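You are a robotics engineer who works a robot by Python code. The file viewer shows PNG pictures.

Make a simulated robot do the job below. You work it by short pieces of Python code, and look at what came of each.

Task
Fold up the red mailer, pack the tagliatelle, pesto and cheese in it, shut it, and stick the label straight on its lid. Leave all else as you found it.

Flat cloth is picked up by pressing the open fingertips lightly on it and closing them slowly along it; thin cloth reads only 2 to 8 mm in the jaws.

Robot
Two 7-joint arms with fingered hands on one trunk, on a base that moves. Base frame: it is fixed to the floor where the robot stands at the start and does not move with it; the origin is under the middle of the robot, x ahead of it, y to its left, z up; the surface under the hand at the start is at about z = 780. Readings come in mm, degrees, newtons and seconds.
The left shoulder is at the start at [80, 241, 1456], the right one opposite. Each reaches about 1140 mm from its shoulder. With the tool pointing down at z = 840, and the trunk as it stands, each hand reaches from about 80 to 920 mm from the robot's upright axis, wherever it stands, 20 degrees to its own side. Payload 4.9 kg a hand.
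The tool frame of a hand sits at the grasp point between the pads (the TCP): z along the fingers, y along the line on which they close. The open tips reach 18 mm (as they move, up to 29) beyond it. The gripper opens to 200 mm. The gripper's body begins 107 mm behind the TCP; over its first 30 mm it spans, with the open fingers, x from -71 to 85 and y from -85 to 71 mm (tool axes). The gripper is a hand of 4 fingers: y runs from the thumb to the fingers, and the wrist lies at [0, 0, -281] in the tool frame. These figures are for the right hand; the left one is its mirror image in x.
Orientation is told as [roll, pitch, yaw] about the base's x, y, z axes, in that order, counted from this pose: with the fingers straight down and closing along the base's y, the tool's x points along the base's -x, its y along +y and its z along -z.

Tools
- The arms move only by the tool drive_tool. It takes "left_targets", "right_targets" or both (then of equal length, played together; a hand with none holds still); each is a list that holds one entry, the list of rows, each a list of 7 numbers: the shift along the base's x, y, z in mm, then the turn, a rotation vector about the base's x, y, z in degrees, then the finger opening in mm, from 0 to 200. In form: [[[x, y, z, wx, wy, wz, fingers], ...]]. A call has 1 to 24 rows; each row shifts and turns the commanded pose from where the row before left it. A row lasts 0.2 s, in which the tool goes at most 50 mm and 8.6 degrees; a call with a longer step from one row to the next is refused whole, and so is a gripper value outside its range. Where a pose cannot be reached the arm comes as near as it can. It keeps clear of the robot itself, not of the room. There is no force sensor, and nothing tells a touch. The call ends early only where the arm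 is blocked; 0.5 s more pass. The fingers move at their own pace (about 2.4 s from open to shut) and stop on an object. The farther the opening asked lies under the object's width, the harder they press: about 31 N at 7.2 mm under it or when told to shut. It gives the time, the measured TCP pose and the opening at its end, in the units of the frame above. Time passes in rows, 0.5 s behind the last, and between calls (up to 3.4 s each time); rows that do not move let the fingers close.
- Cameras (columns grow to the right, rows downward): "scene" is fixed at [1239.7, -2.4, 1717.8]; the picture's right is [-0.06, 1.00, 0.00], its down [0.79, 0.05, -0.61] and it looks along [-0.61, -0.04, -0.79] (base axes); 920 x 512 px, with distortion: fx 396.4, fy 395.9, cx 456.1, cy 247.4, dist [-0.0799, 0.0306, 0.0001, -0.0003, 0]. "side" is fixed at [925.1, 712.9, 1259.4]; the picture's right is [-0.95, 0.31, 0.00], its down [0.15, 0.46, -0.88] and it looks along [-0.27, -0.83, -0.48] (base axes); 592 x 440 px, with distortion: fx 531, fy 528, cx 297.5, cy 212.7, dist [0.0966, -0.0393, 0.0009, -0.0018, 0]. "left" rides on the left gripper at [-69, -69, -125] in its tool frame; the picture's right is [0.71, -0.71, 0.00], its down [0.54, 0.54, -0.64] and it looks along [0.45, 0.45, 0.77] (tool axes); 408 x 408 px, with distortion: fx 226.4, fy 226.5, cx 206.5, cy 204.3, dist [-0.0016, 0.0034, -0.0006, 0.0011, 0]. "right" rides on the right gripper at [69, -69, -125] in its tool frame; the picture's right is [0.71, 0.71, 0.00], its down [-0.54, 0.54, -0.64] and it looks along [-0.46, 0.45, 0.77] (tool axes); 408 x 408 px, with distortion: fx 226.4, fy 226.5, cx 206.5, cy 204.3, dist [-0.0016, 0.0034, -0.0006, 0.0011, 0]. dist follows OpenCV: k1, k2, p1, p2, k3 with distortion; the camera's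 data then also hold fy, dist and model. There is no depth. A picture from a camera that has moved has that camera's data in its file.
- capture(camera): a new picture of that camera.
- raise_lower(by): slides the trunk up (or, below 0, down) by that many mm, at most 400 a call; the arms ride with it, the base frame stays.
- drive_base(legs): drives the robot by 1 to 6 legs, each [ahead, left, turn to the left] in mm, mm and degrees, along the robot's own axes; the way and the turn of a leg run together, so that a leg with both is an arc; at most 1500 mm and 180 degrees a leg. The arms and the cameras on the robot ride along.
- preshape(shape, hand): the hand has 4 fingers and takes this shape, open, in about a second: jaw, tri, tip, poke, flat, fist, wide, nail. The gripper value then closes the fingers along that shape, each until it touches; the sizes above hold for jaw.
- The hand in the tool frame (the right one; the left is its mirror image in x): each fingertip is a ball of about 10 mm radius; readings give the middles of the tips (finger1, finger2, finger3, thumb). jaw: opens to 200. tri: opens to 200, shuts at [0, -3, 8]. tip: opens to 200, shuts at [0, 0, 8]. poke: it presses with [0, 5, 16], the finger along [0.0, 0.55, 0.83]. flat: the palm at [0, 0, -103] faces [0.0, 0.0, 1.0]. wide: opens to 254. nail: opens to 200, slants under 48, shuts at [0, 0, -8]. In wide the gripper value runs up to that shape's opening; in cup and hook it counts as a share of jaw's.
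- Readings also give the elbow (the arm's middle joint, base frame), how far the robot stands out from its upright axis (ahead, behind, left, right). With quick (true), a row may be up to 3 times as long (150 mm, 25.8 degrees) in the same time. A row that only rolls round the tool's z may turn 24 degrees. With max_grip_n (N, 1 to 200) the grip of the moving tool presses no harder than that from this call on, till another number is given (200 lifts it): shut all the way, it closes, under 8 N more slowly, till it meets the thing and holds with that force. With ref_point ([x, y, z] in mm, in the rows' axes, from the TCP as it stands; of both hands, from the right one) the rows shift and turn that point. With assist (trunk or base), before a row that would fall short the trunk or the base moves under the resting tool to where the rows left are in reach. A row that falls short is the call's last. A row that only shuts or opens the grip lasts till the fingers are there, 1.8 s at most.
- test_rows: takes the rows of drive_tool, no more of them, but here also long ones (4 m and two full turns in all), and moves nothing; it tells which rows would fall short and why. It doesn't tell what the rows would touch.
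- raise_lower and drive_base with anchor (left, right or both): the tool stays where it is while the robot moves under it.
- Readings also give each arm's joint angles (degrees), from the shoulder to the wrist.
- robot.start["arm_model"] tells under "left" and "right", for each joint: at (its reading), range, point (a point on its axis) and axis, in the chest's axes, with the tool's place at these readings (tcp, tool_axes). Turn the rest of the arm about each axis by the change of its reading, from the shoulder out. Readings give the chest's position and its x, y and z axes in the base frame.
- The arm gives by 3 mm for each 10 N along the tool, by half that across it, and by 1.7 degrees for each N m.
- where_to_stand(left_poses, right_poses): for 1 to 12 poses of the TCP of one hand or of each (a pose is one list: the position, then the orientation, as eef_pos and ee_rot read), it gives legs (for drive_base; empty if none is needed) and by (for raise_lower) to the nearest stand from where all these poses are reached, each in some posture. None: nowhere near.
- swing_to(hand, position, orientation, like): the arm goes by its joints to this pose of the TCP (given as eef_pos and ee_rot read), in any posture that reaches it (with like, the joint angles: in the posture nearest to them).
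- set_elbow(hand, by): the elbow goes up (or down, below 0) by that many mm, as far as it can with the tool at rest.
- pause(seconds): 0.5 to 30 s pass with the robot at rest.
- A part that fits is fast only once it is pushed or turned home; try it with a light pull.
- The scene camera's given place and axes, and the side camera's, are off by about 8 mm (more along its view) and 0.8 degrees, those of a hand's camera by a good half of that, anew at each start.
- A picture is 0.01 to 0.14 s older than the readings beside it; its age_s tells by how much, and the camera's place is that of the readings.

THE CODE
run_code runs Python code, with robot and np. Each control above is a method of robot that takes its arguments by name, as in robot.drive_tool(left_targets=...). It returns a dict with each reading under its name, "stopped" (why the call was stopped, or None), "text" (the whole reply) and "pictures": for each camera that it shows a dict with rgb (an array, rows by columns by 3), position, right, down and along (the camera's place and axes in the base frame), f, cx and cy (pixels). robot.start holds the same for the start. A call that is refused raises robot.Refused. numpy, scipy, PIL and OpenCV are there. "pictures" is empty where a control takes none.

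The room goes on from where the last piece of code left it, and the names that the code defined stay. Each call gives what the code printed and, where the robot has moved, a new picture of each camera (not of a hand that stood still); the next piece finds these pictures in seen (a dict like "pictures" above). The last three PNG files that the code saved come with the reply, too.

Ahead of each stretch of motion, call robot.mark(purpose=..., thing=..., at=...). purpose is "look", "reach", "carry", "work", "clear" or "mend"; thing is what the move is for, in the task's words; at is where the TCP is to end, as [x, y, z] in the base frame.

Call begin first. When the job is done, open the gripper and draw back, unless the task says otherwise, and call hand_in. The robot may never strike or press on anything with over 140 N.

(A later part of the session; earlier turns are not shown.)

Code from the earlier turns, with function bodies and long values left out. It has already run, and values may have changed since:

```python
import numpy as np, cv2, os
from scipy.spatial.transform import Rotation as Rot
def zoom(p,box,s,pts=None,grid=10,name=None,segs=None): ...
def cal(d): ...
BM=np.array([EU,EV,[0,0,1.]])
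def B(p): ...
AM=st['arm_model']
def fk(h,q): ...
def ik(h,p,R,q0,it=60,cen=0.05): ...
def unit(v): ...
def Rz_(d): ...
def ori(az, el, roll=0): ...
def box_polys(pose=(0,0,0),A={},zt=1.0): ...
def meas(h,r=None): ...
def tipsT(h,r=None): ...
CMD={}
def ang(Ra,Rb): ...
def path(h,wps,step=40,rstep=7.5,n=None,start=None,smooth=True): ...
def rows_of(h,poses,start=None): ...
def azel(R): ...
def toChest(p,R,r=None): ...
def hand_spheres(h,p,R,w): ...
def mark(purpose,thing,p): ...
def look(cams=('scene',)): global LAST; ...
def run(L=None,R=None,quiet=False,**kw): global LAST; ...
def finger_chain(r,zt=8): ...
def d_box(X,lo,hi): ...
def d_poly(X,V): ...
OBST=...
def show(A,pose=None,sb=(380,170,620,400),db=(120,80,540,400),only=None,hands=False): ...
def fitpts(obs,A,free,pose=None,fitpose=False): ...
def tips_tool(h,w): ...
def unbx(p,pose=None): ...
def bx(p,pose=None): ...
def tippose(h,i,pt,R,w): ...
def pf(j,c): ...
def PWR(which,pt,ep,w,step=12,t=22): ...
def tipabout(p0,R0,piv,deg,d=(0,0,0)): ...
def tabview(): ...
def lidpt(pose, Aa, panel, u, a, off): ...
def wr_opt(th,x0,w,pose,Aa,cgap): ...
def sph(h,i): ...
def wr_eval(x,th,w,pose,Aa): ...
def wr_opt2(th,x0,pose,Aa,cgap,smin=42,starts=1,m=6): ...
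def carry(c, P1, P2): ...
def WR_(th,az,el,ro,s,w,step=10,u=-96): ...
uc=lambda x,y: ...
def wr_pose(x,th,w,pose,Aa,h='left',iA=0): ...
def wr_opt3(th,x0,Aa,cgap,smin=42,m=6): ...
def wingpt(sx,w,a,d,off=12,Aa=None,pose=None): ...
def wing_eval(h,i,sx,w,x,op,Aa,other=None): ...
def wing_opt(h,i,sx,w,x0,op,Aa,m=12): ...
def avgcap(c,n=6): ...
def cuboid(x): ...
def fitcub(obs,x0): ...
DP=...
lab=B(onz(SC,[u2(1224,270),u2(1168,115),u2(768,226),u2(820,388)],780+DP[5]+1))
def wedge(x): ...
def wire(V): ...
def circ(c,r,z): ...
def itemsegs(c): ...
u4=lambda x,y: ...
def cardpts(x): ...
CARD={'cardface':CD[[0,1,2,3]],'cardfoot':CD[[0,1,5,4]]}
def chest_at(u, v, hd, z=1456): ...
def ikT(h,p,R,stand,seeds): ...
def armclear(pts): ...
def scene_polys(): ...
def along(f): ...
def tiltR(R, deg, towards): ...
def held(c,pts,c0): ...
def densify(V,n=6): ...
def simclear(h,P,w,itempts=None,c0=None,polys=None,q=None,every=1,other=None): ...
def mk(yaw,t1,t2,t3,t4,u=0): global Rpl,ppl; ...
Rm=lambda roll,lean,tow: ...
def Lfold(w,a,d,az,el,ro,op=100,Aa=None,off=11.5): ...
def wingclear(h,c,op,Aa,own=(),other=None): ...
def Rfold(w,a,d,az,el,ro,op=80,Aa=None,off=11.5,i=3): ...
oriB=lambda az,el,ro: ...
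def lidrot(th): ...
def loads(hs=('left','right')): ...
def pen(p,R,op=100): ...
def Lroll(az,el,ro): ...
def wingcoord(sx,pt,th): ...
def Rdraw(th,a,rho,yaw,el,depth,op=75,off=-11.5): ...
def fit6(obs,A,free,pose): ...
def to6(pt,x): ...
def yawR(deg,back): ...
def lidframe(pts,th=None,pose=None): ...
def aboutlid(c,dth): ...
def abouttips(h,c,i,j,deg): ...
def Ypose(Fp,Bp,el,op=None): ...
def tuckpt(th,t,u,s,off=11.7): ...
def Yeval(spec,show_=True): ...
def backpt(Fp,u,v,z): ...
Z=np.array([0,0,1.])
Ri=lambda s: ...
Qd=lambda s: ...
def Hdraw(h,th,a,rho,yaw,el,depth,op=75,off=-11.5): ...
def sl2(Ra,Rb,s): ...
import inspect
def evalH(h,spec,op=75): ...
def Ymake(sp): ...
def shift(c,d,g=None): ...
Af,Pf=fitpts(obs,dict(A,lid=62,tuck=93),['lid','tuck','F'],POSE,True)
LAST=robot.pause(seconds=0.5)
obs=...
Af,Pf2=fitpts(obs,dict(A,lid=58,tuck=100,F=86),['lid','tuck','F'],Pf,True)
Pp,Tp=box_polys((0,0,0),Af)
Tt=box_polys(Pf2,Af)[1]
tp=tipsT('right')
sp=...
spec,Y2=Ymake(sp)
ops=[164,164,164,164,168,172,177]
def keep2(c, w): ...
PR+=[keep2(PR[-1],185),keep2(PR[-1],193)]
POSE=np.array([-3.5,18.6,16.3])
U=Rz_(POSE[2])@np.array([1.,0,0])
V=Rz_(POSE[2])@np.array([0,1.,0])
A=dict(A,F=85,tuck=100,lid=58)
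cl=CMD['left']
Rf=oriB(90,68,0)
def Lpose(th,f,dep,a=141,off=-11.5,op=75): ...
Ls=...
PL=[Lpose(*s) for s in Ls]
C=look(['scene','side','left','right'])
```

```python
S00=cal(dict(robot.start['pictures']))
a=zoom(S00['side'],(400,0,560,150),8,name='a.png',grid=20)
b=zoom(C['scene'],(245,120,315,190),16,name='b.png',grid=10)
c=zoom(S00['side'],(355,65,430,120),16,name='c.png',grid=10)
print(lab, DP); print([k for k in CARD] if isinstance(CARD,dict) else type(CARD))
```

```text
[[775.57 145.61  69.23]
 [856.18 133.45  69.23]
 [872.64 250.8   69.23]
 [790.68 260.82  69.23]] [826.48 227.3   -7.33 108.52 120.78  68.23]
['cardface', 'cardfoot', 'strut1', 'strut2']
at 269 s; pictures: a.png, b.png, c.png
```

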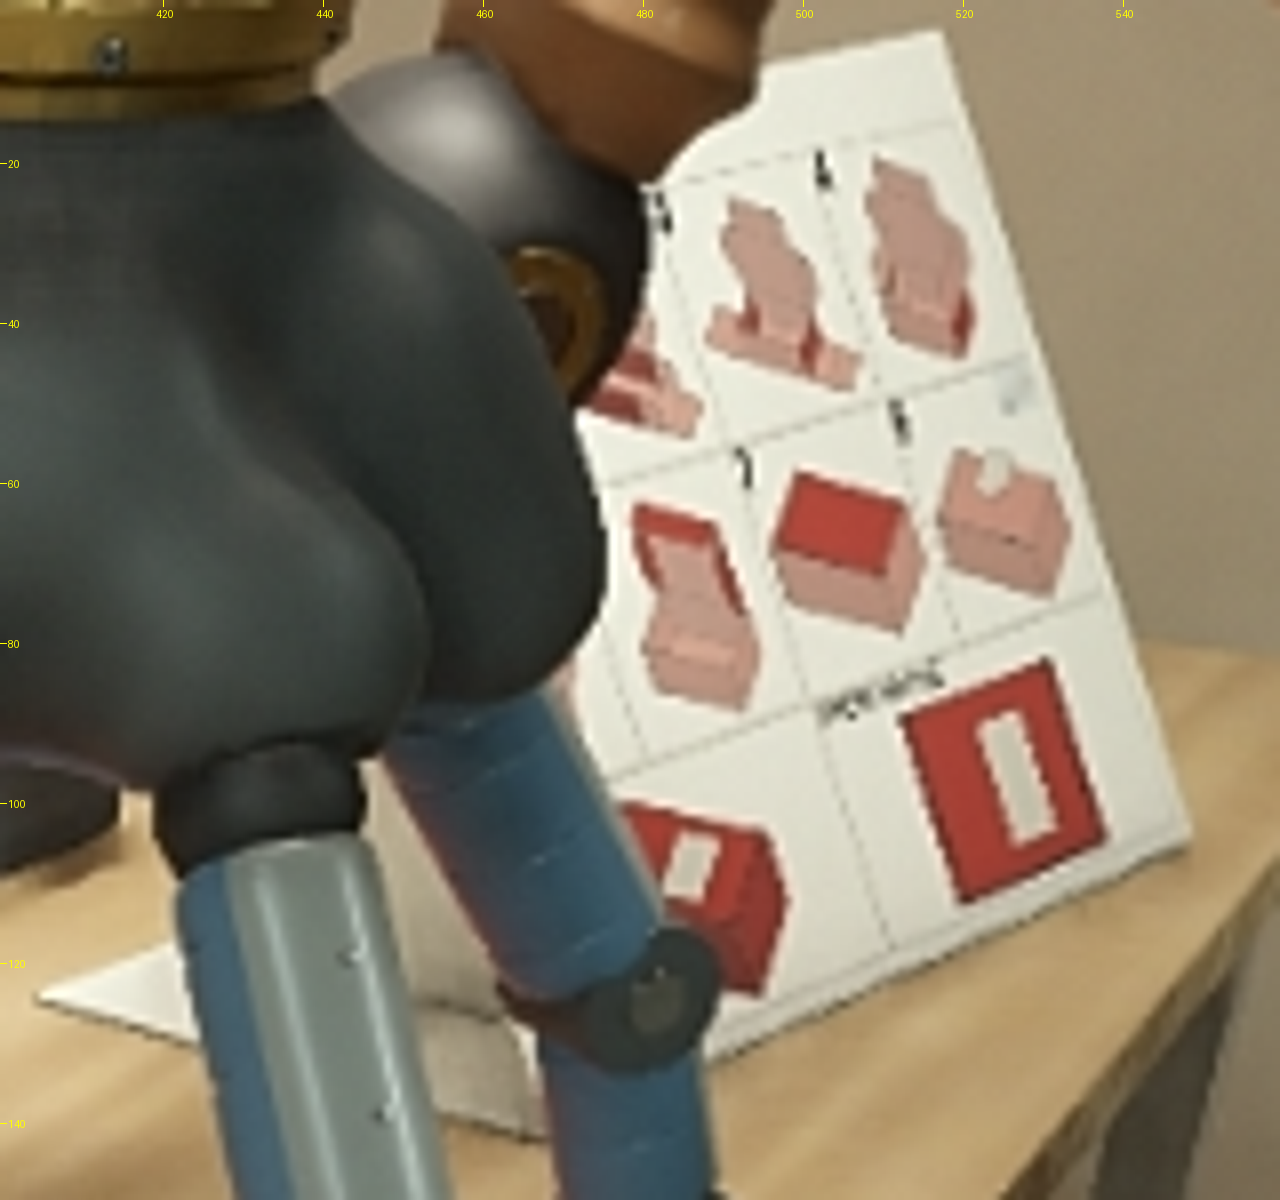

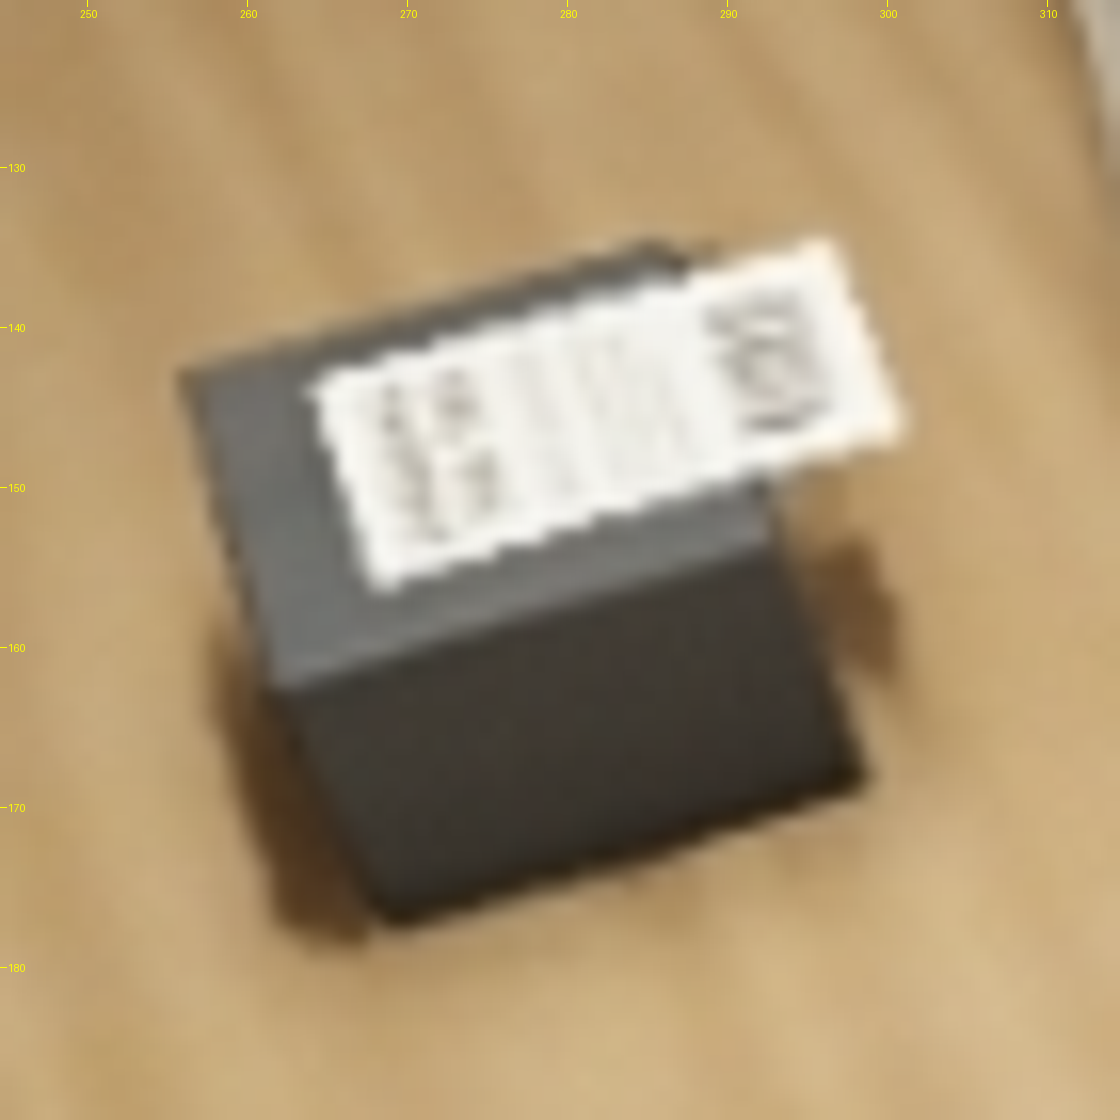

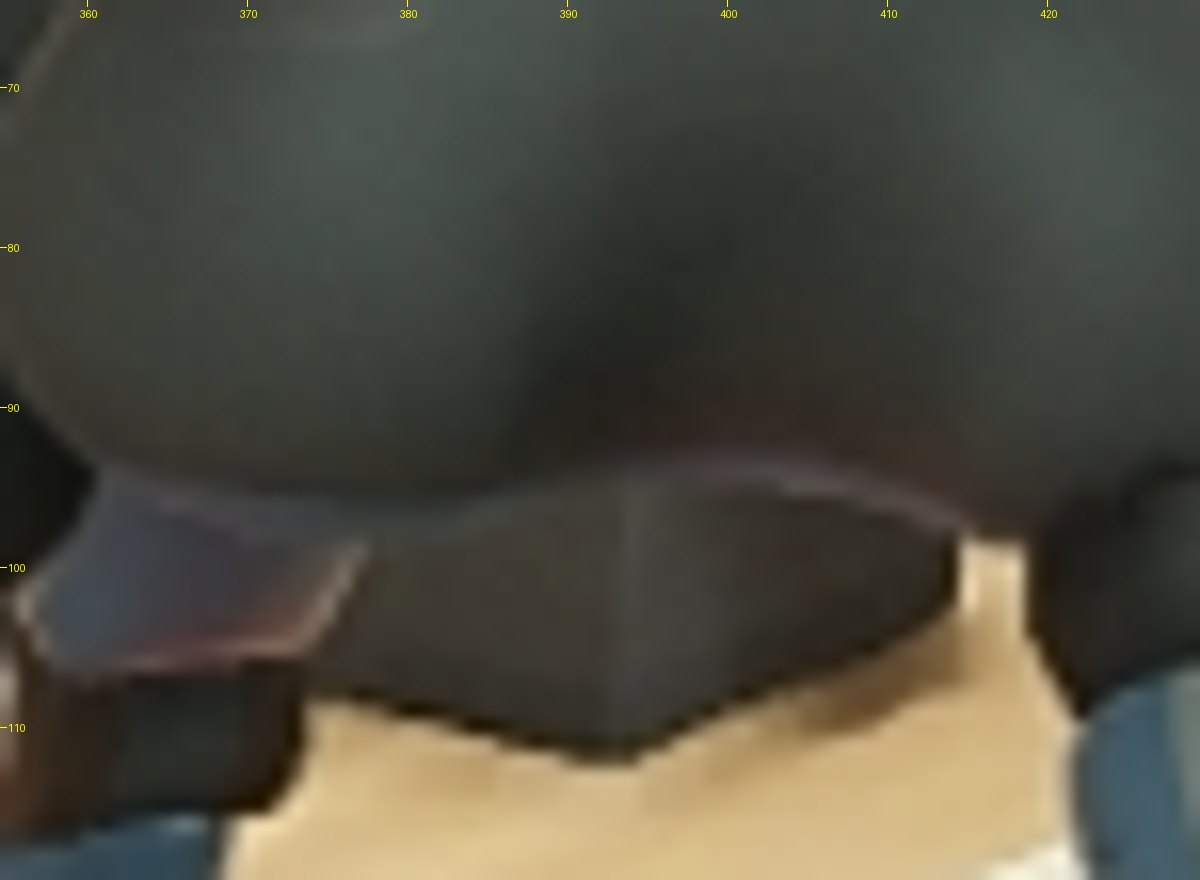

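```python
import cv2
from PIL import Image
im=S00['side']['rgb']
src=np.float32([[400+898/8-.5,712/8-.5],[400+1050/8-.5,657/8-.5],[400+1108/8-.5,840/8-.5],[400+960/8-.5,905/8-.5]])
k=3; dst=np.float32([[-129,-87],[129,-87],[129,87],[-129,87]])*k+[600,400]
Hh=cv2.getPerspectiveTransform(src,np.float32(dst)); out=cv2.warpPerspective(im,Hh,(1200,800),flags=cv2.INTER_CUBIC)
g=out[:,:,1].astype(float); m=(g>150); sub=m[400-230:400+230,600-330:600+330]; ys,xs=np.nonzero(sub)
print('label centre',(xs.mean()-330)/k,(ys.mean()-230)/k,'size',np.sqrt(12)*xs.std()/k,np.sqrt(12)*ys.std()/k)
Image.fromarray(out).save('a.png')
zoom(C['side'],(440,60,560,150),10,name='b.png',grid=20)
for k_,v_ in CARD.items(): print(k_,np.round(v_).tolist())
for r_ in(10,14,20,25): print(r_,finger_chain(r_).round().tolist())
```

```text
label centre 17.4923314123951 2.512971388130628 size 67.32756007590126 108.57789097965393
cardface [[633.0, -73.0, 2.0], [1040.0, -170.0, 2.0], [1075.0, -23.0, 263.0], [668.0, 74.0, 263.0]]
cardfoot [[633.0, -73.0, 2.0], [1040.0, -170.0, 2.0], [1085.0, 16.0, 2.0], [678.0, 113.0, 2.0]]
strut1 [[713.0, -92.0, 2.0], [755.0, 84.0, 3.0], [743.0, 33.0, 224.0]]
strut2 [[955.0, -150.0, 2.0], [997.0, 26.0, 3.0], [985.0, -24.0, 224.0]]
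10 [[58.0, -105.0], [43.0, -47.0], [24.0, -10.0], [9.0, 9.0]]
14 [[58.0, -105.0], [47.0, -47.0], [29.0, -10.0], [13.0, 9.0]]
20 [[58.0, -105.0], [54.0, -48.0], [35.0, -11.0], [19.0, 9.0]]
25 [[58.0, -105.0], [59.0, -48.0], [41.0, -11.0], [24.0, 8.0]]
at 269 s; pictures: a.png, b.png
```

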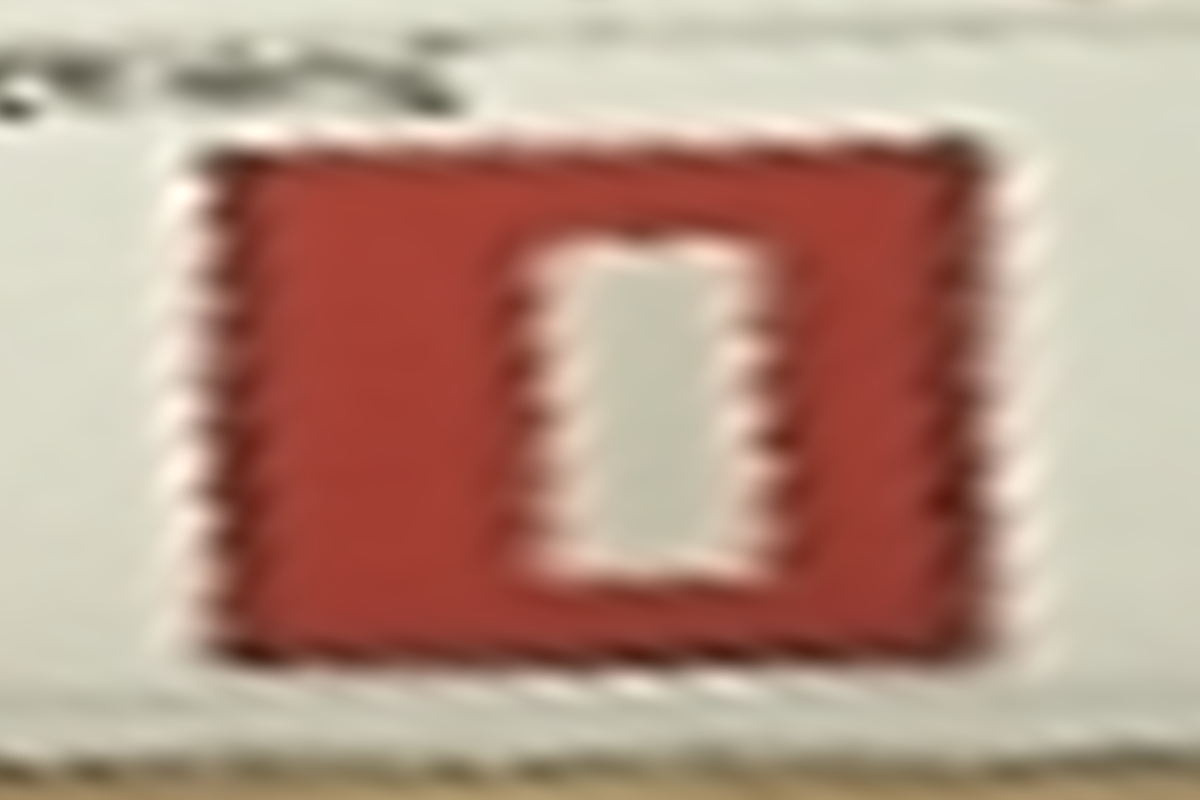

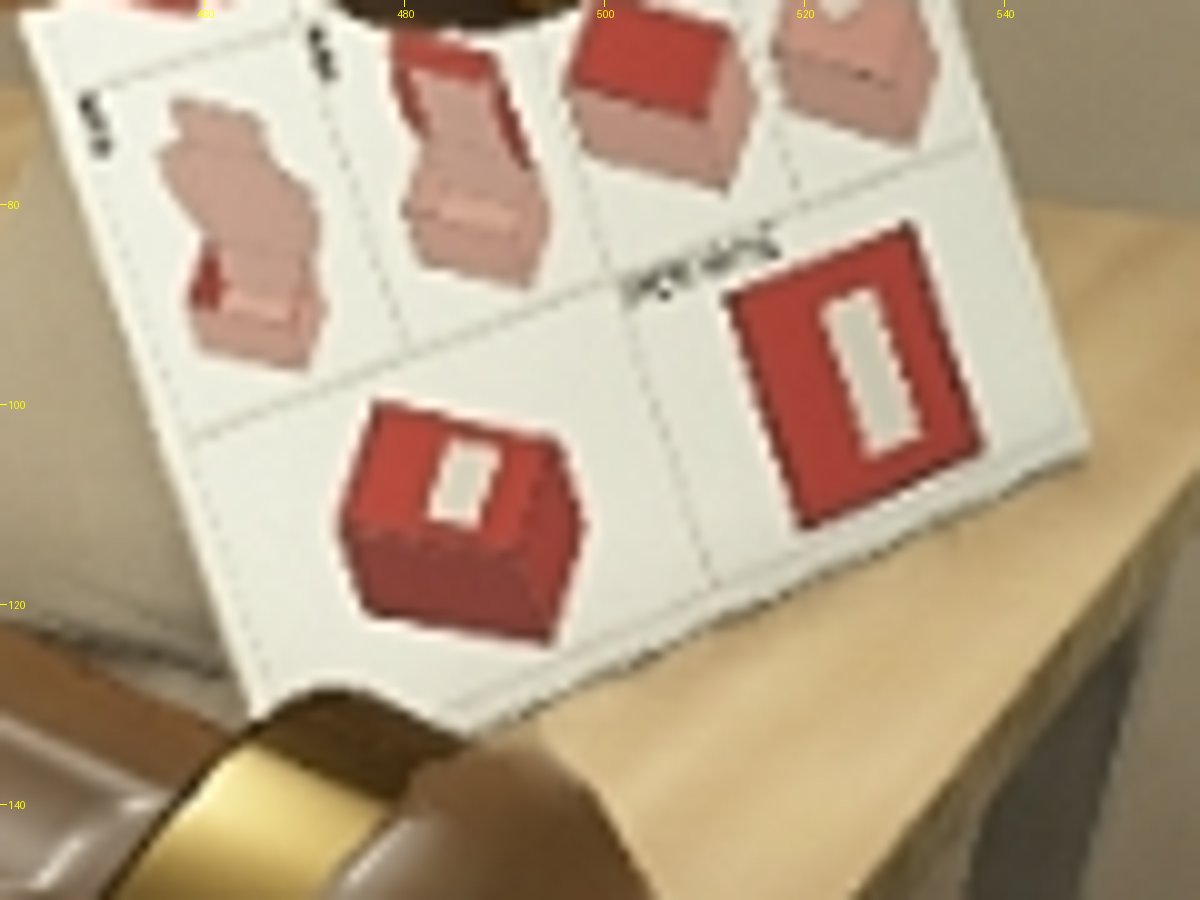

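```python
import types
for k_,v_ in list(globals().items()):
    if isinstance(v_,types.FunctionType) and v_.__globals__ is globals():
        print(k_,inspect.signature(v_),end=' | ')
print()
print([(j.get('range')) for j in robot.start['arm_model']['right']['joints']] if 'joints' in robot.start['arm_model']['right'] else robot.start['arm_model']['right'])
print(OBST.keys() if isinstance(OBST,dict) else OBST)
```

```text
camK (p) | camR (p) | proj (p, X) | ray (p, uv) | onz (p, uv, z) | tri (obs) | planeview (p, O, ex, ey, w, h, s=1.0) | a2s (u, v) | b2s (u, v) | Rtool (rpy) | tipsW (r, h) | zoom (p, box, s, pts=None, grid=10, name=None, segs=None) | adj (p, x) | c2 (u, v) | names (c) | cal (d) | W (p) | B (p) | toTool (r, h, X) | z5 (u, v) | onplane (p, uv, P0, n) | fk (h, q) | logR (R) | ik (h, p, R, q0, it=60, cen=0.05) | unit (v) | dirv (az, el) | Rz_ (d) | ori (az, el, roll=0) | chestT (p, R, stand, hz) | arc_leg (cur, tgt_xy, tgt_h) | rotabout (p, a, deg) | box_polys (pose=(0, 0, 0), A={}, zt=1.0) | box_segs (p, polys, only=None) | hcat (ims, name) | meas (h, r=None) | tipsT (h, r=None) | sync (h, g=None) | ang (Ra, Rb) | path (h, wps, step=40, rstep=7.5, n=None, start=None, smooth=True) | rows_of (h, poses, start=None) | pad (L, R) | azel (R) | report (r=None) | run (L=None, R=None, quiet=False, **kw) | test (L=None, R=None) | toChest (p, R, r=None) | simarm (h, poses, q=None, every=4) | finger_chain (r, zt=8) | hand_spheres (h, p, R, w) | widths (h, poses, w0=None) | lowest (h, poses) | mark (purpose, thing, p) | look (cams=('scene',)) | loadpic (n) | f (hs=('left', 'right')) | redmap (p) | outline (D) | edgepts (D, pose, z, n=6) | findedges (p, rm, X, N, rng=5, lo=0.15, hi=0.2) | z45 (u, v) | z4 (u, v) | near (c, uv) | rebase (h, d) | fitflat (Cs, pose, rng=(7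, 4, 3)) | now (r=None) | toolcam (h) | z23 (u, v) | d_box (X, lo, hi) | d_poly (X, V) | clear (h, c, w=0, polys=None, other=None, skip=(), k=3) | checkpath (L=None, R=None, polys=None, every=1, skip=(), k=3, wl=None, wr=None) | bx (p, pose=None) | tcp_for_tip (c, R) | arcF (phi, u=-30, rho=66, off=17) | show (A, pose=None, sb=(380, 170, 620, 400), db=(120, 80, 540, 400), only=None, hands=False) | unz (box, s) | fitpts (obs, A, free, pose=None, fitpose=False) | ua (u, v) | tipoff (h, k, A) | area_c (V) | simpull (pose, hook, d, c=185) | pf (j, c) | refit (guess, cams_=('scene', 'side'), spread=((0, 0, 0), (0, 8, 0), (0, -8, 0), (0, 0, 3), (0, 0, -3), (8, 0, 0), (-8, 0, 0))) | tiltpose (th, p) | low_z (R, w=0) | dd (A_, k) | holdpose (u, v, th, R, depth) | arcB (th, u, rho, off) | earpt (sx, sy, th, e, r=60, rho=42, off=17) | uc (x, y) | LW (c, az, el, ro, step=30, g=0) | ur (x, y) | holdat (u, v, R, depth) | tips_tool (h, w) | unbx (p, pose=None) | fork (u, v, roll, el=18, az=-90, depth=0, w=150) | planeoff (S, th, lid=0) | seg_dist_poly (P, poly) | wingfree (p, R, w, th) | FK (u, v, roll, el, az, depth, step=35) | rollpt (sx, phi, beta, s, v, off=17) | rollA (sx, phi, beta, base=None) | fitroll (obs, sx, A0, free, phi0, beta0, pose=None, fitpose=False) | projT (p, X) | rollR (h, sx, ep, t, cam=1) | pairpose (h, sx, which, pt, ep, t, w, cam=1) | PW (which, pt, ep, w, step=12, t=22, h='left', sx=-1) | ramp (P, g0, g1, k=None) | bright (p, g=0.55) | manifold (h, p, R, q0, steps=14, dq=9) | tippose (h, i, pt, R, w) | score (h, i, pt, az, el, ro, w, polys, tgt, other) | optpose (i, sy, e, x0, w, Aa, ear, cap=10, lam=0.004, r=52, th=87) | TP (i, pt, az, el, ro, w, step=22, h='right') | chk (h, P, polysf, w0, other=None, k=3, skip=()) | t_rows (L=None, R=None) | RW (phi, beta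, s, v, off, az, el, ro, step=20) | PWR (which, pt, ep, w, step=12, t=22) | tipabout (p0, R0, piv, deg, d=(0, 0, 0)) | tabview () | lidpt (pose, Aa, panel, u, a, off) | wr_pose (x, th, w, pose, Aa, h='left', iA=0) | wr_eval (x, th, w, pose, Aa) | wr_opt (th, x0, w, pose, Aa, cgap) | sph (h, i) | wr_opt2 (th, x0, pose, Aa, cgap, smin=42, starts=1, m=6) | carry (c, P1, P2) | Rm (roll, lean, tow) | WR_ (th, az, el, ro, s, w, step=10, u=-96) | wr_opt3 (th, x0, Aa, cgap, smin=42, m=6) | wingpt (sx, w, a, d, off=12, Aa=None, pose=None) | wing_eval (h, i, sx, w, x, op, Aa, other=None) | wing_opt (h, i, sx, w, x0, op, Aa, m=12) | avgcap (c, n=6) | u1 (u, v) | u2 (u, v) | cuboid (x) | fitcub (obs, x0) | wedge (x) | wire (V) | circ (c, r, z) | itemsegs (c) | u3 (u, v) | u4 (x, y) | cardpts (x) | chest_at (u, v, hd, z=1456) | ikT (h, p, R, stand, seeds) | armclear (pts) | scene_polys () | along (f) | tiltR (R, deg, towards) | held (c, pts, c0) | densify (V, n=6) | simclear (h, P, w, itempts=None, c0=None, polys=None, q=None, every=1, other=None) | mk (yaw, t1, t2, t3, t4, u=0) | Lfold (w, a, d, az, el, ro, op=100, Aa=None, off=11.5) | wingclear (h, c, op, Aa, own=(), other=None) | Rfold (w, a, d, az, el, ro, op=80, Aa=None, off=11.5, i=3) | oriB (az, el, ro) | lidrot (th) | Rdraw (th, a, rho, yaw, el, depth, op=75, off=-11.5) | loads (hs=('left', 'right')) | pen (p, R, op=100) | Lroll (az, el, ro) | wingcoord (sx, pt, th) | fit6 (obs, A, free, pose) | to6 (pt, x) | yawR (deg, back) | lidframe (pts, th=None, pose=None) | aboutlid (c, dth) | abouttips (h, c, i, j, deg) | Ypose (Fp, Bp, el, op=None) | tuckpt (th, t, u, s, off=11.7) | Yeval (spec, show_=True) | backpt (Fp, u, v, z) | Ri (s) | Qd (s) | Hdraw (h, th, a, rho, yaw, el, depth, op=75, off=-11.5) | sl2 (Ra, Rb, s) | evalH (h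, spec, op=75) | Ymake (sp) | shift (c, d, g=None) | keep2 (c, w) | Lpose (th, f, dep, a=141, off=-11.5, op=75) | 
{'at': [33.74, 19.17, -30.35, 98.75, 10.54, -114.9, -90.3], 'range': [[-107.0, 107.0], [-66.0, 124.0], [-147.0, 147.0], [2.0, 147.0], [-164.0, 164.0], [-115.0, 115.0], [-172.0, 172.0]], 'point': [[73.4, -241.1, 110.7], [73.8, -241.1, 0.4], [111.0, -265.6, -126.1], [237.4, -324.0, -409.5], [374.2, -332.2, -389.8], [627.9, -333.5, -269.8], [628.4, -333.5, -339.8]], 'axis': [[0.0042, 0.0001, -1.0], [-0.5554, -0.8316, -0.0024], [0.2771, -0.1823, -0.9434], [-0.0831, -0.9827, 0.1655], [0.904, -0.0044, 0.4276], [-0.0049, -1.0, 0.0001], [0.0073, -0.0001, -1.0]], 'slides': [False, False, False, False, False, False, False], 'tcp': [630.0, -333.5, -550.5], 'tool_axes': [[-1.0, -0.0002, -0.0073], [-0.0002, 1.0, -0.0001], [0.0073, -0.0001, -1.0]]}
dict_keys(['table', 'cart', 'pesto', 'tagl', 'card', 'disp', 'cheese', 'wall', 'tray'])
at 269 s; pictures: none, as the robot has not moved
```

```python
def labframe(lab):
    ey=unit(lab[3]+lab[2]-lab[0]-lab[1]); ex=np.array([ey[1],-ey[0],0]); c=lab.mean(0)
    return c-41*ex-58.5*ey,ex,ey
def ddisp(X):
    Y=(X-[DP[0],DP[1],0])@Rz_(DP[2]); return d_box(Y,[-DP[4]/2,-DP[3]/2,0],[DP[4]/2,DP[3]/2,DP[5]])
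print(cuboid(DP)[:4].round())
O_,ex_,ey_=labframe(lab); print(((cuboid(DP)[:4]-O_)@np.c_[ex_,ey_]).round(1))
def pickpose(x,y,az,el,ro,back=0,w=22):
    R=ori(az,el,ro); return (O_+x*ex_+y*ey_-(8+back)*R[:,2],R,w)
def pickclear(c,w):
    S_=hand_spheres('right',c[0],c[1],w); o={'disp':(ddisp(S_[:,:3])-S_[:,3]).min(),'table':(S_[:,2]-S_[:,3]).min(),'label':(d_poly(S_[:,:3],lab)-S_[:,3]).min()}
    for k,Vv in CARD.items(): o[k]=(d_poly(S_[:,:3],Vv)-S_[:,3]).min()
    return {k:round(v) for k,v in o.items() if v<40}
for az in(50,55,60,70):
  for el in(4,8):
    for x,y in((16,13),(20,13)):
        c=pickpose(x,y,az,el,135); tp=(tips_tool('right',8)@c[1].T+c[0]-O_)@np.c_[ex_,ey_]
        print(az,el,x,y,tp[[0,2]].round().tolist(),pickclear(c,26),pickclear(c,8)['disp'])
```

```text
[[760. 181.  68.]
 [879. 166.  68.]
 [893. 273.  68.]
 [774. 289.  68.]]
[[-20.3  33.5]
 [100.5  34.4]
 [ 99.7 142.9]
 [-21.1 142.1]]
50 4 16 13 [[24.0, 7.0], [8.0, 19.0]] {'disp': 0, 'table': 10, 'label': 5, 'cardface': 0, 'cardfoot': 8, 'strut1': -10} 4
50 4 20 13 [[28.0, 7.0], [12.0, 19.0]] {'disp': 0, 'table': 10, 'label': 5, 'cardface': -3, 'cardfoot': 8, 'strut1': -12} 4
50 8 16 13 [[24.0, 7.0], [8.0, 19.0]] {'disp': 1, 'table': 20, 'label': 5, 'cardface': -5, 'cardfoot': 18, 'strut1': -10} 4
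50 8 20 13 [[28.0, 7.0], [12.0, 19.0]] {'disp': 1, 'table': 20, 'label': 5, 'cardface': -8, 'cardfoot': 18, 'strut1': -13} 4
55 4 16 13 [[23.0, 6.0], [9.0, 20.0]] {'disp': -1, 'table': 10, 'label': 5, 'cardface': 18, 'cardfoot': 8, 'strut1': -9} 3
55 4 20 13 [[27.0, 6.0], [13.0, 20.0]] {'disp': -1, 'table': 10, 'label': 5, 'cardface': 16, 'cardfoot': 8, 'strut1': -13} 3
55 8 16 13 [[24.0, 7.0], [8.0, 19.0]] {'disp': 0, 'table': 20, 'label': 5, 'cardface': 13, 'cardfoot': 18, 'strut1': -8} 4
55 8 20 13 [[28.0, 7.0], [12.0, 19.0]] {'disp': 0, 'table': 20, 'label': 5, 'cardface': 10, 'cardfoot': 18, 'strut1': -12} 4
60 4 16 13 [[23.0, 6.0], [9.0, 20.0]] {'disp': -2, 'table': 10, 'label': 5, 'cardface': 30, 'cardfoot': 8, 'strut1': -4} 3
60 4 20 13 [[27.0, 6.0], [13.0, 20.0]] {'disp': -2, 'table': 10, 'label': 5, 'cardface': 30, 'cardfoot': 8, 'strut1': -6} 3
60 8 16 13 [[23.0, 6.0], [9.0, 20.0]] {'disp': -1, 'table': 20, 'label': 5, 'cardface': 25, 'cardfoot': 18, 'strut1': -4} 3
60 8 20 13 [[27.0, 6.0], [13.0, 20.0]] {'disp': -1, 'table': 20, 'label': 5, 'cardface': 25, 'cardfoot': 18, 'strut1': -5} 3
70 4 16 13 [[21.0, 5.0], [11.0, 21.0]] {'disp': -6, 'table': 10, 'label': 5, 'cardfoot': 9, 'strut1': 8} 0
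70 4 20 13 [[25.0, 5.0], [15.0, 21.0]] {'disp': -6, 'table': 10, 'label': 5, 'cardfoot': 9, 'strut1': 5} 0
70 8 16 13 [[22.0, 5.0], [10.0, 21.0]] {'disp': -5, 'table': 20, 'label': 5, 'cardfoot': 19, 'strut1': 8} 0
70 8 20 13 [[26.0, 5.0], [14.0, 21.0]] {'disp': -5, 'table': 20, 'label': 5, 'cardfoot': 18, 'strut1': 7} 1
at 269 s; pictures: none, as the robot has not moved
```

```python
SIDE=np.array([[58,-105],[100,-62],[129,-32],[146,-15.]])
def tip_spheres(h,p,R,w):
    S_=hand_spheres(h,p,R,w)
    for k,sg in((0,1),(2,-1)):
        L=[]
        for j,(a,b) in enumerate(zip(SIDE[:-1],SIDE[1:])):
            for s in np.linspace(0,1,6)[1:]:
                c=a+(b-a)*s; L.append([sg*c[0],0,c[1],(13,12,10.5)[j]])
        L=np.array(L); S_[15*k:15*k+15]=np.c_[L[:,:3]@R.T+p,L[:,3]]
    return S_
def pickclear(c,w):
    S_=tip_spheres('right',c[0],c[1],w); o={}
    side=np.r_[0:15,30:45]; main=np.setdiff1d(np.arange(len(S_)),side)
    for n,I in(('s',side),('m',main)):
        X=S_[I]
        o['disp'+n]=(ddisp(X[:,:3])-X[:,3]).min(); o['table'+n]=(X[:,2]-X[:,3]).min()
        for k,Vv in CARD.items():
            if k!='cardfoot': o[k+n]=(d_poly(X[:,:3],Vv)-X[:,3]).min()
    return {k:round(v) for k,v in o.items() if v<40}
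for az in(100,105,110,115):
  for el,dl in((8,-6),(8,-9),(11,-8)):
        c=pickpose(14,12,az,el,180-dl); S_=tip_spheres('right',c[0],c[1],24)
        print(az,el,dl,S_[[14,44],:3].round().tolist(),pickclear(c,24))
```

```text
100 8 -6 [[741.0, 17.0, 57.0], [796.0, 302.0, 88.0]] {'disps': 8, 'strut1s': -9, 'dispm': 4, 'tablem': 9}
100 8 -9 [[740.0, 18.0, 50.0], [796.0, 301.0, 95.0]] {'disps': 15, 'tables': 39, 'strut1s': -10, 'dispm': 2, 'tablem': 9}
100 11 -8 [[740.0, 17.0, 54.0], [797.0, 301.0, 94.0]] {'disps': 14, 'strut1s': -10, 'dispm': 3, 'tablem': 13}
105 8 -6 [[729.0, 21.0, 57.0], [808.0, 301.0, 88.0]] {'disps': 8, 'strut1s': 0, 'dispm': 1, 'tablem': 9}
105 8 -9 [[728.0, 23.0, 50.0], [809.0, 300.0, 95.0]] {'disps': 14, 'tables': 39, 'strut1s': 1, 'dispm': -2, 'tablem': 9}
105 11 -8 [[728.0, 22.0, 54.0], [810.0, 300.0, 94.0]] {'disps': 14, 'strut1s': 2, 'dispm': 0, 'tablem': 13}
110 8 -6 [[718.0, 27.0, 57.0], [821.0, 299.0, 88.0]] {'disps': 8, 'strut1s': 13, 'dispm': -3, 'tablem': 9}
110 8 -9 [[717.0, 29.0, 50.0], [822.0, 297.0, 95.0]] {'disps': 14, 'tables': 39, 'strut1s': 14, 'dispm': -5, 'tablem': 9}
110 11 -8 [[716.0, 28.0, 54.0], [823.0, 297.0, 94.0]] {'disps': 14, 'strut1s': 14, 'dispm': -4, 'tablem': 13}
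115 8 -6 [[707.0, 34.0, 57.0], [833.0, 296.0, 88.0]] {'disps': 8, 'strut1s': 25, 'dispm': -6, 'tablem': 9}
115 8 -9 [[706.0, 36.0, 50.0], [834.0, 294.0, 95.0]] {'disps': 13, 'tables': 39, 'strut1s': 26, 'dispm': -9, 'tablem': 9}
115 11 -8 [[706.0, 35.0, 54.0], [835.0, 294.0, 94.0]] {'disps': 14, 'strut1s': 26, 'dispm': -7, 'tablem': 13}
at 269 s; pictures: none, as the robot has not moved
```

```python
CA=np.array(LAST['chest axes']); CP=np.array(LAST['chest position'])
def sols(h,c,n=40,seed=0):
    rg=np.array(AM[h]['range']); rs=np.random.RandomState(seed); out=[]
    for k in range(n):
        q0=rg.mean(1)+(rs.rand(7)-.5)*(rg[:,1]-rg[:,0])*0.8
        q,ep,er,pts=ik(h,*toChest(c[0],c[1]),q0,it=80,cen=0.1)
        if ep<1 and er<0.5 and not any(np.abs(q-o[0]).max()<25 for o in out):
            P_=B(pts@CA+CP); out.append((q,P_))
    for q,P_ in out: print('  ',q.round().tolist(),'elbow',P_[3].round().tolist(),'card',armclear(P_))
    return out
cp=pickpose(13,13,63,4,135)
print('pick'); so=sols('right',cp)
# placing: label centre at box (15,0), turned by 180 deg, tilted about its left edge
def placepose(cp,tilt,cu=15,cv=0,dz=0,zl=87,labf=None):
    O,ex,ey=labf or (O_,ex_,ey_)
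    Lp=np.c_[ex,ey,Z]; Lb=np.c_[-U,-V,Z]; Q=Rot.from_rotvec(-np.radians(tilt)*V).as_matrix()
    far=bx((cu-41,cv+58.5,zl+dz)); M=Q@Lb@Lp.T
    return (far+M@(cp[0]-(O+82*ex)),M@cp[1],cp[2])
cq=placepose(cp,29); print('place',unbx(cq[0]).round(),azel(cq[1])); so2=sols('right',cq)
cp2=pickpose(13,13,63,4,45); print('pick45'); sols('right',cp2); print('place45'); _=sols('right',placepose(cp2,29))
```

```text
pick
   [-48.0, 32.0, 138.0, 91.0, -14.0, 18.0, 127.0] elbow [220.0, -170.0, 279.0] card 62
   [53.0, -16.0, -3.0, 91.0, 77.0, 39.0, 64.0] elbow [371.0, -327.0, 235.0] card 62
   [105.0, 54.0, -146.0, 91.0, -32.0, -106.0, -90.0] elbow [746.0, -169.0, 388.0] card 16
   [16.0, -18.0, 21.0, 91.0, 89.0, 51.0, 62.0] elbow [443.0, -351.0, 238.0] card 62
   [6.0, -19.0, 27.0, 91.0, -88.0, -54.0, -118.0] elbow [466.0, -355.0, 241.0] card 61
   [-33.0, 40.0, 138.0, 91.0, 127.0, -25.0, -23.0] elbow [204.0, -93.0, 312.0] card 62
   [-25.0, -28.0, 40.0, 91.0, -74.0, -70.0, -116.0] elbow [567.0, -349.0, 265.0] card 50
   [35.0, -16.0, 9.0, 91.0, -97.0, -45.0, -118.0] elbow [405.0, -341.0, 235.0] card 62
   [-68.0, 24.0, 143.0, 91.0, -145.0, -21.0, -92.0] elbow [260.0, -240.0, 254.0] card 62
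   [106.0, 54.0, -146.0, 91.0, 146.0, 105.0, 89.0] elbow [744.0, -177.0, 384.0] card 17
place [ 40.  50. 124.] [-146.1   27.3  153.1]
   [47.0, 44.0, -90.0, 76.0, -71.0, 83.0, -125.0] elbow [487.0, 52.0, 357.0] card 145
   [-30.0, 78.0, 135.0, 76.0, 100.0, 106.0, 159.0] elbow [72.0, 11.0, 552.0] card 489
   [47.0, 43.0, -88.0, 76.0, 107.0, -85.0, 56.0] elbow [484.0, 44.0, 348.0] card 146
   [-31.0, 77.0, 134.0, 76.0, -79.0, -107.0, -21.0] elbow [71.0, 7.0, 547.0] card 489
pick45
   [-41.0, 35.0, 138.0, 91.0, -33.0, 20.0, 53.0] elbow [210.0, -138.0, 292.0] card 62
   [54.0, -16.0, -4.0, 91.0, 77.0, 39.0, -26.0] elbow [370.0, -327.0, 235.0] card 62
   [106.0, 54.0, -146.0, 91.0, 146.0, 105.0, -1.0] elbow [744.0, -177.0, 384.0] card 17
   [13.0, -18.0, 23.0, 91.0, -90.0, -52.0, 152.0] elbow [451.0, -352.0, 239.0] card 62
   [-32.0, 40.0, 139.0, 91.0, 126.0, -26.0, -113.0] elbow [204.0, -91.0, 313.0] card 62
   [-95.0, -64.0, 23.0, 91.0, -6.0, -113.0, -159.0] elbow [735.0, -45.0, 445.0] card 8
   [6.0, -19.0, 27.0, 91.0, 93.0, 55.0, -28.0] elbow [468.0, -355.0, 242.0] card 60
place45
   [42.0, 63.0, -113.0, 76.0, -43.0, 66.0, 134.0] elbow [487.0, 129.0, 455.0] card 210
   [-31.0, 77.0, 134.0, 76.0, 101.0, 107.0, 69.0] elbow [71.0, 7.0, 548.0] card 489
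   [47.0, 43.0, -88.0, 76.0, 107.0, -85.0, -34.0] elbow [484.0, 44.0, 348.0] card 146
at 269 s; pictures: none, as the robot has not moved
```

```python
cur=CMD['right']; pre=pickpose(13,13,63,4,135,back=50,w=24); pre=(pre[0]+[0,0,3],pre[1],24)
Rp=pre[1]; print(ang(cur[1],Rp))
wps=[(cur[0]+4*U+3*V+25*Z,cur[1],200,20),(cur[0]+25*U+3*V+85*Z,sl2(cur[1],Rp,0.06),200,35),
     ((300,95,205),sl2(cur[1],Rp,0.38),24,46),((500,105,160),sl2(cur[1],Rp,0.72),24,46),((650,108,92),sl2(cur[1],Rp,0.97),24,40),(pre[0],Rp,24,25)]
PRl=path('right',wps,rstep=7.8); print(len(PRl),[c[2] for c in PRl])
dispP={'dtop':cuboid(DP)[:4],'dleft':cuboid(DP)[[0,3,7,4]],'dfront':cuboid(DP)[[0,1,5,4]],'label':lab}
A=dict(A,lid=78,tuck=90)
q=simclear('right',PRl[:6],200,polys=dict(scene_polys(),**dispP))
q=simclear('right',PRl[6:14],130,polys=dict(scene_polys(),**dispP),q=q,every=2)
q=simclear('right',PRl[14:],40,polys=dict(scene_polys(),**dispP),q=q)
cl=CMD['left']; Rf=Rot.from_rotvec(np.radians(3)*V).as_matrix()@oriB(90,89,0)
print(Rf[:,2]@np.c_[U,V,Z],ang(cl[1],Rf))
Ls=[(77,.2,99.5),(80.5,.4,98.5),(84,.6,97.5),(87,.8,96.5),(89.5,1,96),(91.5,1,96),(92.5,1,96),(92.5,1,96)]
PLh=[Lpose(*s) for s in Ls]
for s,c in zip(Ls,PLh): print(s,unbx(tips_tool('left',75)@c[1].T+c[0]).round().astype(int).tolist(),wingclear('left',c,75,dict(A,lid=s[0]))[:4])
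simclear('left',PLh,75,every=3)
```

```text
122.61808689575129
22 [200, 200, 200, 24, 24, 24, 24, 24, 24, 24, 24, 24, 24, 24, 24, 24, 24, 24, 24, 24, 24, 24]
0 [93, 46, 114] [('B', 4), ('lid', 4)] item  arm (144, 'cardface') [-103, -26, 78, 117, 48, -96, -29] 0 [533, -107, 269]
1 [99, 49, 144] [('B', 24), ('lid', 24)] item  arm (162, 'cardface') [-107, -22, 87, 119, 46, -106, -31] 1 [504, -114, 259]
2 [111, 52, 178] [('B', 55), ('lid', 56)] item  arm (129, 'cardface') [-107, -28, 90, 122, 52, -109, -25] 44 [539, -82, 282]
3 [131, 57, 188] [('R', 65), ('B', 65)] item  arm (103, 'cardface') [-107, -34, 90, 122, 56, -111, -22] 70 [571, -53, 307]
4 [163, 66, 195] [('lid', 75), ('R', 80)] item  arm (88, 'cardface') [-107, -39, 90, 121, 58, -115, -23] 79 [591, -34, 328]
5 [202, 77, 200] [('lid', 66), ('wR', 68)] item  arm (79, 'cardface') [-107, -46, 86, 121, 62, -115, -23] 75 [621, -7, 365]
0 [244, 86, 203] [('lid', 85), ('wR', 85)] item  arm (93, 'cardface') [-107, -53, 83, 121, 65, -115, -24] 68 [644, 14, 401]
2 [322, 97, 204] [('wR', 136), ('lid', 136)] item  arm (140, 'cardface') [-107, -63, 74, 122, 67, -115, -27] 57 [674, 39, 460]
4 [394, 101, 192] [('table', 137), ('lid', 181)] item  arm (150, 'cardface') [-107, -66, 65, 122, 61, -115, -32] 41 [683, 44, 478]
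6 [467, 104, 170] [('table', 108), ('cardface', 141)] item  arm (135, 'cardface') [-107, -66, 54, 120, 52, -115, -37] 52 [683, 39, 472]
7 [503, 105, 159] [('table', 94), ('cardface', 106)] item  arm (125, 'cardface') [-107, -66, 48, 119, 46, -115, -39] 63 [684, 37, 469]
0 [540, 106, 144] [('cardface', 103), ('table', 105)] item  arm (115, 'cardface') [-107, -66, 42, 117, 39, -115, -43] 68 [685, 33, 466]
1 [577, 106, 125] [('cardface', 74), ('table', 82)] item  arm (98, 'cardface') [-107, -66, 35, 113, 31, -115, -46] 64 [687, 30, 463]
2 [613, 107, 106] [('cardface', 53), ('table', 58)] item  arm (81, 'cardface') [-107, -65, 29, 109, 24, -115, -50] 59 [686, 24, 455]
3 [645, 108, 93] [('cardface', 33), ('table', 41)] item  arm (68, 'cardface') [-107, -63, 25, 104, 16, -115, -54] 61 [682, 16, 441]
4 [672, 110, 87] [('cardface', 26), ('table', 32)] item  arm (61, 'cardface') [-107, -64, 22, 102, 14, -115, -54] 51 [685, 16, 444]
5 [697, 115, 81] [('cardface', 24), ('cardfoot', 25)] item  arm (54, 'cardface') [-107, -65, 20, 100, 13, -115, -54] 39 [688, 17, 450]
6 [719, 122, 78] [('cardface', 20), ('table', 20)] item  arm (45, 'cardface') [-107, -65, 18, 98, 12, -115, -54] 28 [691, 19, 454]
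7 [738, 130, 76] [('strut1', 10), ('table', 17)] item  arm (36, 'cardface') [-107, -66, 17, 96, 11, -115, -55] 18 [693, 19, 458]
[-0.03  0.   -1.  ] 31.88629498350779
(77, 0.2, 99.5) [[-145, -89, 110], [-99, -44, 132], [-142, 6, 116], [-187, -39, 95]] [('lid1', 0), ('wL2', 11), ('lid2', 11), ('wL1', 13)]
(80.5, 0.4, 98.5) [[-145, -93, 108], [-98, -47, 124], [-143, 2, 112], [-189, -43, 96]] [('lid1', 0), ('lid2', 12), ('wL2', 12), ('wL1', 14)]
(84, 0.6, 97.5) [[-145, -95, 105], [-97, -49, 115], [-143, 0, 108], [-191, -47, 98]] [('lid1', 0), ('lid2', 13), ('wL2', 13), ('wL1', 15)]
(87, 0.8, 96.5) [[-144, -97, 104], [-96, -51, 108], [-143, -2, 105], [-191, -49, 101]] [('lid1', 0), ('L2', 12), ('bL2', 12), ('L0', 14)]
(89.5, 1, 96) [[-143, -99, 104], [-96, -51, 102], [-143, -4, 104], [-191, -51, 105]] [('lid1', 0), ('bL2', 11), ('L2', 11), ('F0', 14)]
(91.5, 1, 96) [[-143, -99, 99], [-96, -52, 97], [-143, -4, 99], [-191, -52, 100]] [('lid1', 0), ('bL2', 7), ('L2', 7), ('F0', 10)]
(92.5, 1, 96) [[-143, -100, 96], [-96, -52, 95], [-143, -5, 96], [-191, -52, 98]] [('lid1', 0), ('bL2', 5), ('L2', 5), ('F0', 9)]
(92.5, 1, 96) [[-143, -100, 96], [-96, -52, 95], [-143, -5, 96], [-191, -52, 98]] [('lid1', 0), ('bL2', 5), ('L2', 5), ('F0', 9)]
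0 [-132, -63, 121] [('lid', 2), ('wL', 12)] item  arm (228, 'lid') [85, 36, -105, 119, 55, -92, -65] 0 [-272, -512, 305]
3 [-128, -70, 113] [('lid', -10), ('tuck', 11)] item  arm (211, 'lid') [71, 41, -108, 122, 43, -100, -47] 0 [-309, -456, 330]
6 [-126, -72, 104] [('lid', -10), ('bL', 5)] item  arm (199, 'lid') [65, 43, -109, 121, 40, -102, -41] 0 [-321, -428, 342]
7 [-126, -72, 104] [('lid', -10), ('bL', 5)] item  arm (199, 'lid') [65, 43, -109, 121, 40, -102, -41] 0 [-321, -428, 342]
at 269 s; pictures: none, as the robot has not moved
```

```python
def fkT(h,q):
    p,R,pts,_=fk(h,q); return B(p@CA+CP),BM@CA.T@R,B(pts@CA+CP)
q0=np.array(LAST['right_joint angles']); p_,R_,_=fkT('right',q0); print((p_-meas('right')[0]).round(1),ang(R_,meas('right')[1]))
qpre=ik('right',*toChest(pre[0],pre[1]),[-10,-22,32,95,-80,-60,-116],cen=0.02)[0]; print(qpre.round())
lift=(cur[0]+15*U+3*V+70*Z,ori(-112,52,35),200)
ql=ik('right',*toChest(lift[0],lift[1]),q0,cen=0.1)[0]; print(ql.round())
for s in np.linspace(0,1,11):
    p_,R_,P_=fkT('right',ql+(qpre-ql)*s); print(round(s,1),p_.round(),azel(R_),'wrist',P_[5].round(),'elbow',P_[3].round())
```

```text
[ 1.  -3.5  3.7] 0.22622648135043721
[  -8.  -26.   27.   96.  -81.  -68. -118.]
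[-87. -25.  74. 122.  59. -91. -19.]
0.0 [105.  50. 166.] [-112.   52.   35.] wrist [265. 114. 387.] elbow [ 561. -149.  266.]
0.1 [165. 114. 108.] [-93.7  62.5  15.9] wrist [295. 122. 357.] elbow [ 572. -172.  264.]
0.2 [244. 164.  60.] [-64.2  71.1 -16. ] wrist [325. 125. 326.] elbow [ 580. -197.  263.]
0.3 [332. 198.  26.] [-17.3  73.6 -67. ] wrist [355. 122. 295.] elbow [ 584. -222.  262.]
0.4 [423. 216.   5.] [  21.2   67.5 -111.1] wrist [384. 115. 265.] elbow [ 584. -248.  261.]
0.5 [510. 218.  -2.] [  41.2   57.4 -138.3] wrist [411. 104. 234.] elbow [ 581. -273.  260.]
0.6 [588. 208.   2.] [  52.1   46.2 -158.1] wrist [435.  89. 205.] elbow [ 574. -298.  259.]
0.7 [651. 190.  15.] [  58.6   34.9 -175.2] wrist [455.  70. 176.] elbow [ 564. -321.  258.]
0.8 [698. 169.  34.] [ 62.2  23.8 168.4] wrist [471.  49. 148.] elbow [ 551. -343.  258.]
0.9 [727. 148.  56.] [ 63.6  13.4 152. ] wrist [482.  27. 121.] elbow [ 534. -362.  257.]
1.0 [738. 130.  76.] [ 63.   4. 135.] wrist [489.   3.  96.] elbow [ 515. -379.  257.]
at 269 s; pictures: none, as the robot has not moved
```

```python
Rq=lambda s: fkT('right',ql+(qpre-ql)*s)[1]
wps=[(cur[0]+4*U+3*V+25*Z,sl2(cur[1],lift[1],0.15),200,22),(cur[0]+22*U+4*V+72*Z,sl2(cur[1],lift[1],0.8),200,30),
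     ((200,85,165),Rq(0.1),24,46),((330,120,145),Rq(0.3),24,46),((480,135,120),Rq(0.52),24,46),((600,128,100),Rq(0.72),24,46),((690,118,85),Rq(0.9),24,40),(pre[0],Rp,24,25)]
PRl=path('right',wps,rstep=8.2); print(len(PRl),[c[2] for c in PRl])
PO=dict(scene_polys(),**dispP)
q=simclear('right',PRl[:4],200,polys=PO)
q=simclear('right',PRl[4:12],140,polys=PO,q=q,every=2)
q=simclear('right',PRl[12:],40,polys=PO,q=q,every=2)
r=robot.test_rows(right_targets=[rows_of('right',PRl[:24])]); print(r['text'][:500])
```

```text
27 [200, 200, 200, 24, 24, 24, 24, 24, 24, 24, 24, 24, 24, 24, 24, 24, 24, 24, 24, 24, 24, 24, 24, 24, 24, 24, 24]
0 [93, 46, 114] [('lid', 3), ('B', 3)] item  arm (138, 'cardface') [-102, -27, 77, 117, 50, -94, -27] 0 [543, -105, 273]
1 [98, 49, 140] [('B', 14), ('lid', 15)] item  arm (127, 'cardface') [-100, -30, 77, 119, 55, -92, -22] 0 [562, -98, 283]
2 [108, 52, 166] [('R', 34), ('B', 35)] item  arm (119, 'cardface') [-96, -33, 76, 122, 61, -87, -17] 0 [592, -96, 296]
3 [131, 60, 167] [('R', 56), ('tuck', 56)] item  arm (117, 'cardface') [-93, -38, 72, 125, 60, -83, -14] 0 [625, -96, 314]
0 [176, 77, 166] [('lid', 46), ('wR', 46)] item  arm (119, 'cardface') [-88, -43, 68, 128, 58, -80, -13] 0 [667, -100, 340]
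2 [246, 99, 160] [('lid', 95), ('wR', 95)] item  arm (129, 'cardface') [-84, -49, 65, 132, 48, -82, -13] 0 [705, -109, 368]
4 [307, 116, 149] [('table', 115), ('bR', 127)] item  arm (141, 'cardface') [-82, -52, 60, 135, 36, -86, -14] 0 [725, -117, 385]
6 [368, 125, 139] [('table', 97), ('bR', 169)] item  arm (145, 'cardface') [-81, -55, 56, 135, 26, -92, -18] 0 [739, -119, 399]
7 [400, 129, 133] [('table', 90), ('cardface', 179)] item  arm (145, 'cardface') [-82, -56, 54, 135, 21, -95, -20] 0 [744, -118, 406]
0 [431, 133, 128] [('table', 100), ('cardface', 164)] item  arm (144, 'cardface') [-82, -57, 52, 134, 17, -97, -23] 0 [748, -117, 412]
2 [488, 135, 119] [('table', 87), ('cardface', 127)] item  arm (139, 'cardface') [-82, -59, 46, 131, 7, -102, -28] 0 [755, -116, 421]
4 [540, 133, 110] [('table', 74), ('cardface', 98)] item  arm (127, 'cardface') [-83, -60, 43, 127, 3, -107, -35] 0 [757, -109, 428]
6 [587, 129, 102] [('table', 60), ('cardface', 71)] item  arm (114, 'cardface') [-85, -61, 38, 122, -3, -111, -41] 0 [756, -101, 431]
8 [629, 125, 95] [('cardface', 41), ('table', 48)] item  arm (100, 'cardface') [-86, -61, 35, 117, -6, -114, -49] 0 [753, -95, 431]
10 [667, 119, 89] [('cardface', 25), ('table', 35)] item  arm (96, 'cardface') [-79, -56, 33, 111, -19, -115, -67] 0 [749, -144, 400]
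12 [703, 119, 83] [('cardface', 18), ('cardfoot', 23)] item  arm (78, 'cardface') [-78, -55, 31, 104, -25, -115, -78] 0 [745, -154, 392]
14 [738, 130, 76] [('strut1', 10), ('table', 17)] item  arm (47, 'cardface') [-81, -56, 30, 96, -26, -115, -85] 0 [741, -137, 394]
every row is in reach
right fingertips at the last pose, as now bent (base frame): [[141.0, -495.0, 911.0], [201.0, -482.0, 774.0], [326.0, -554.0, 819.0], [266.0, -566.0, 958.0]]
at 269 s; pictures: scene, side
```

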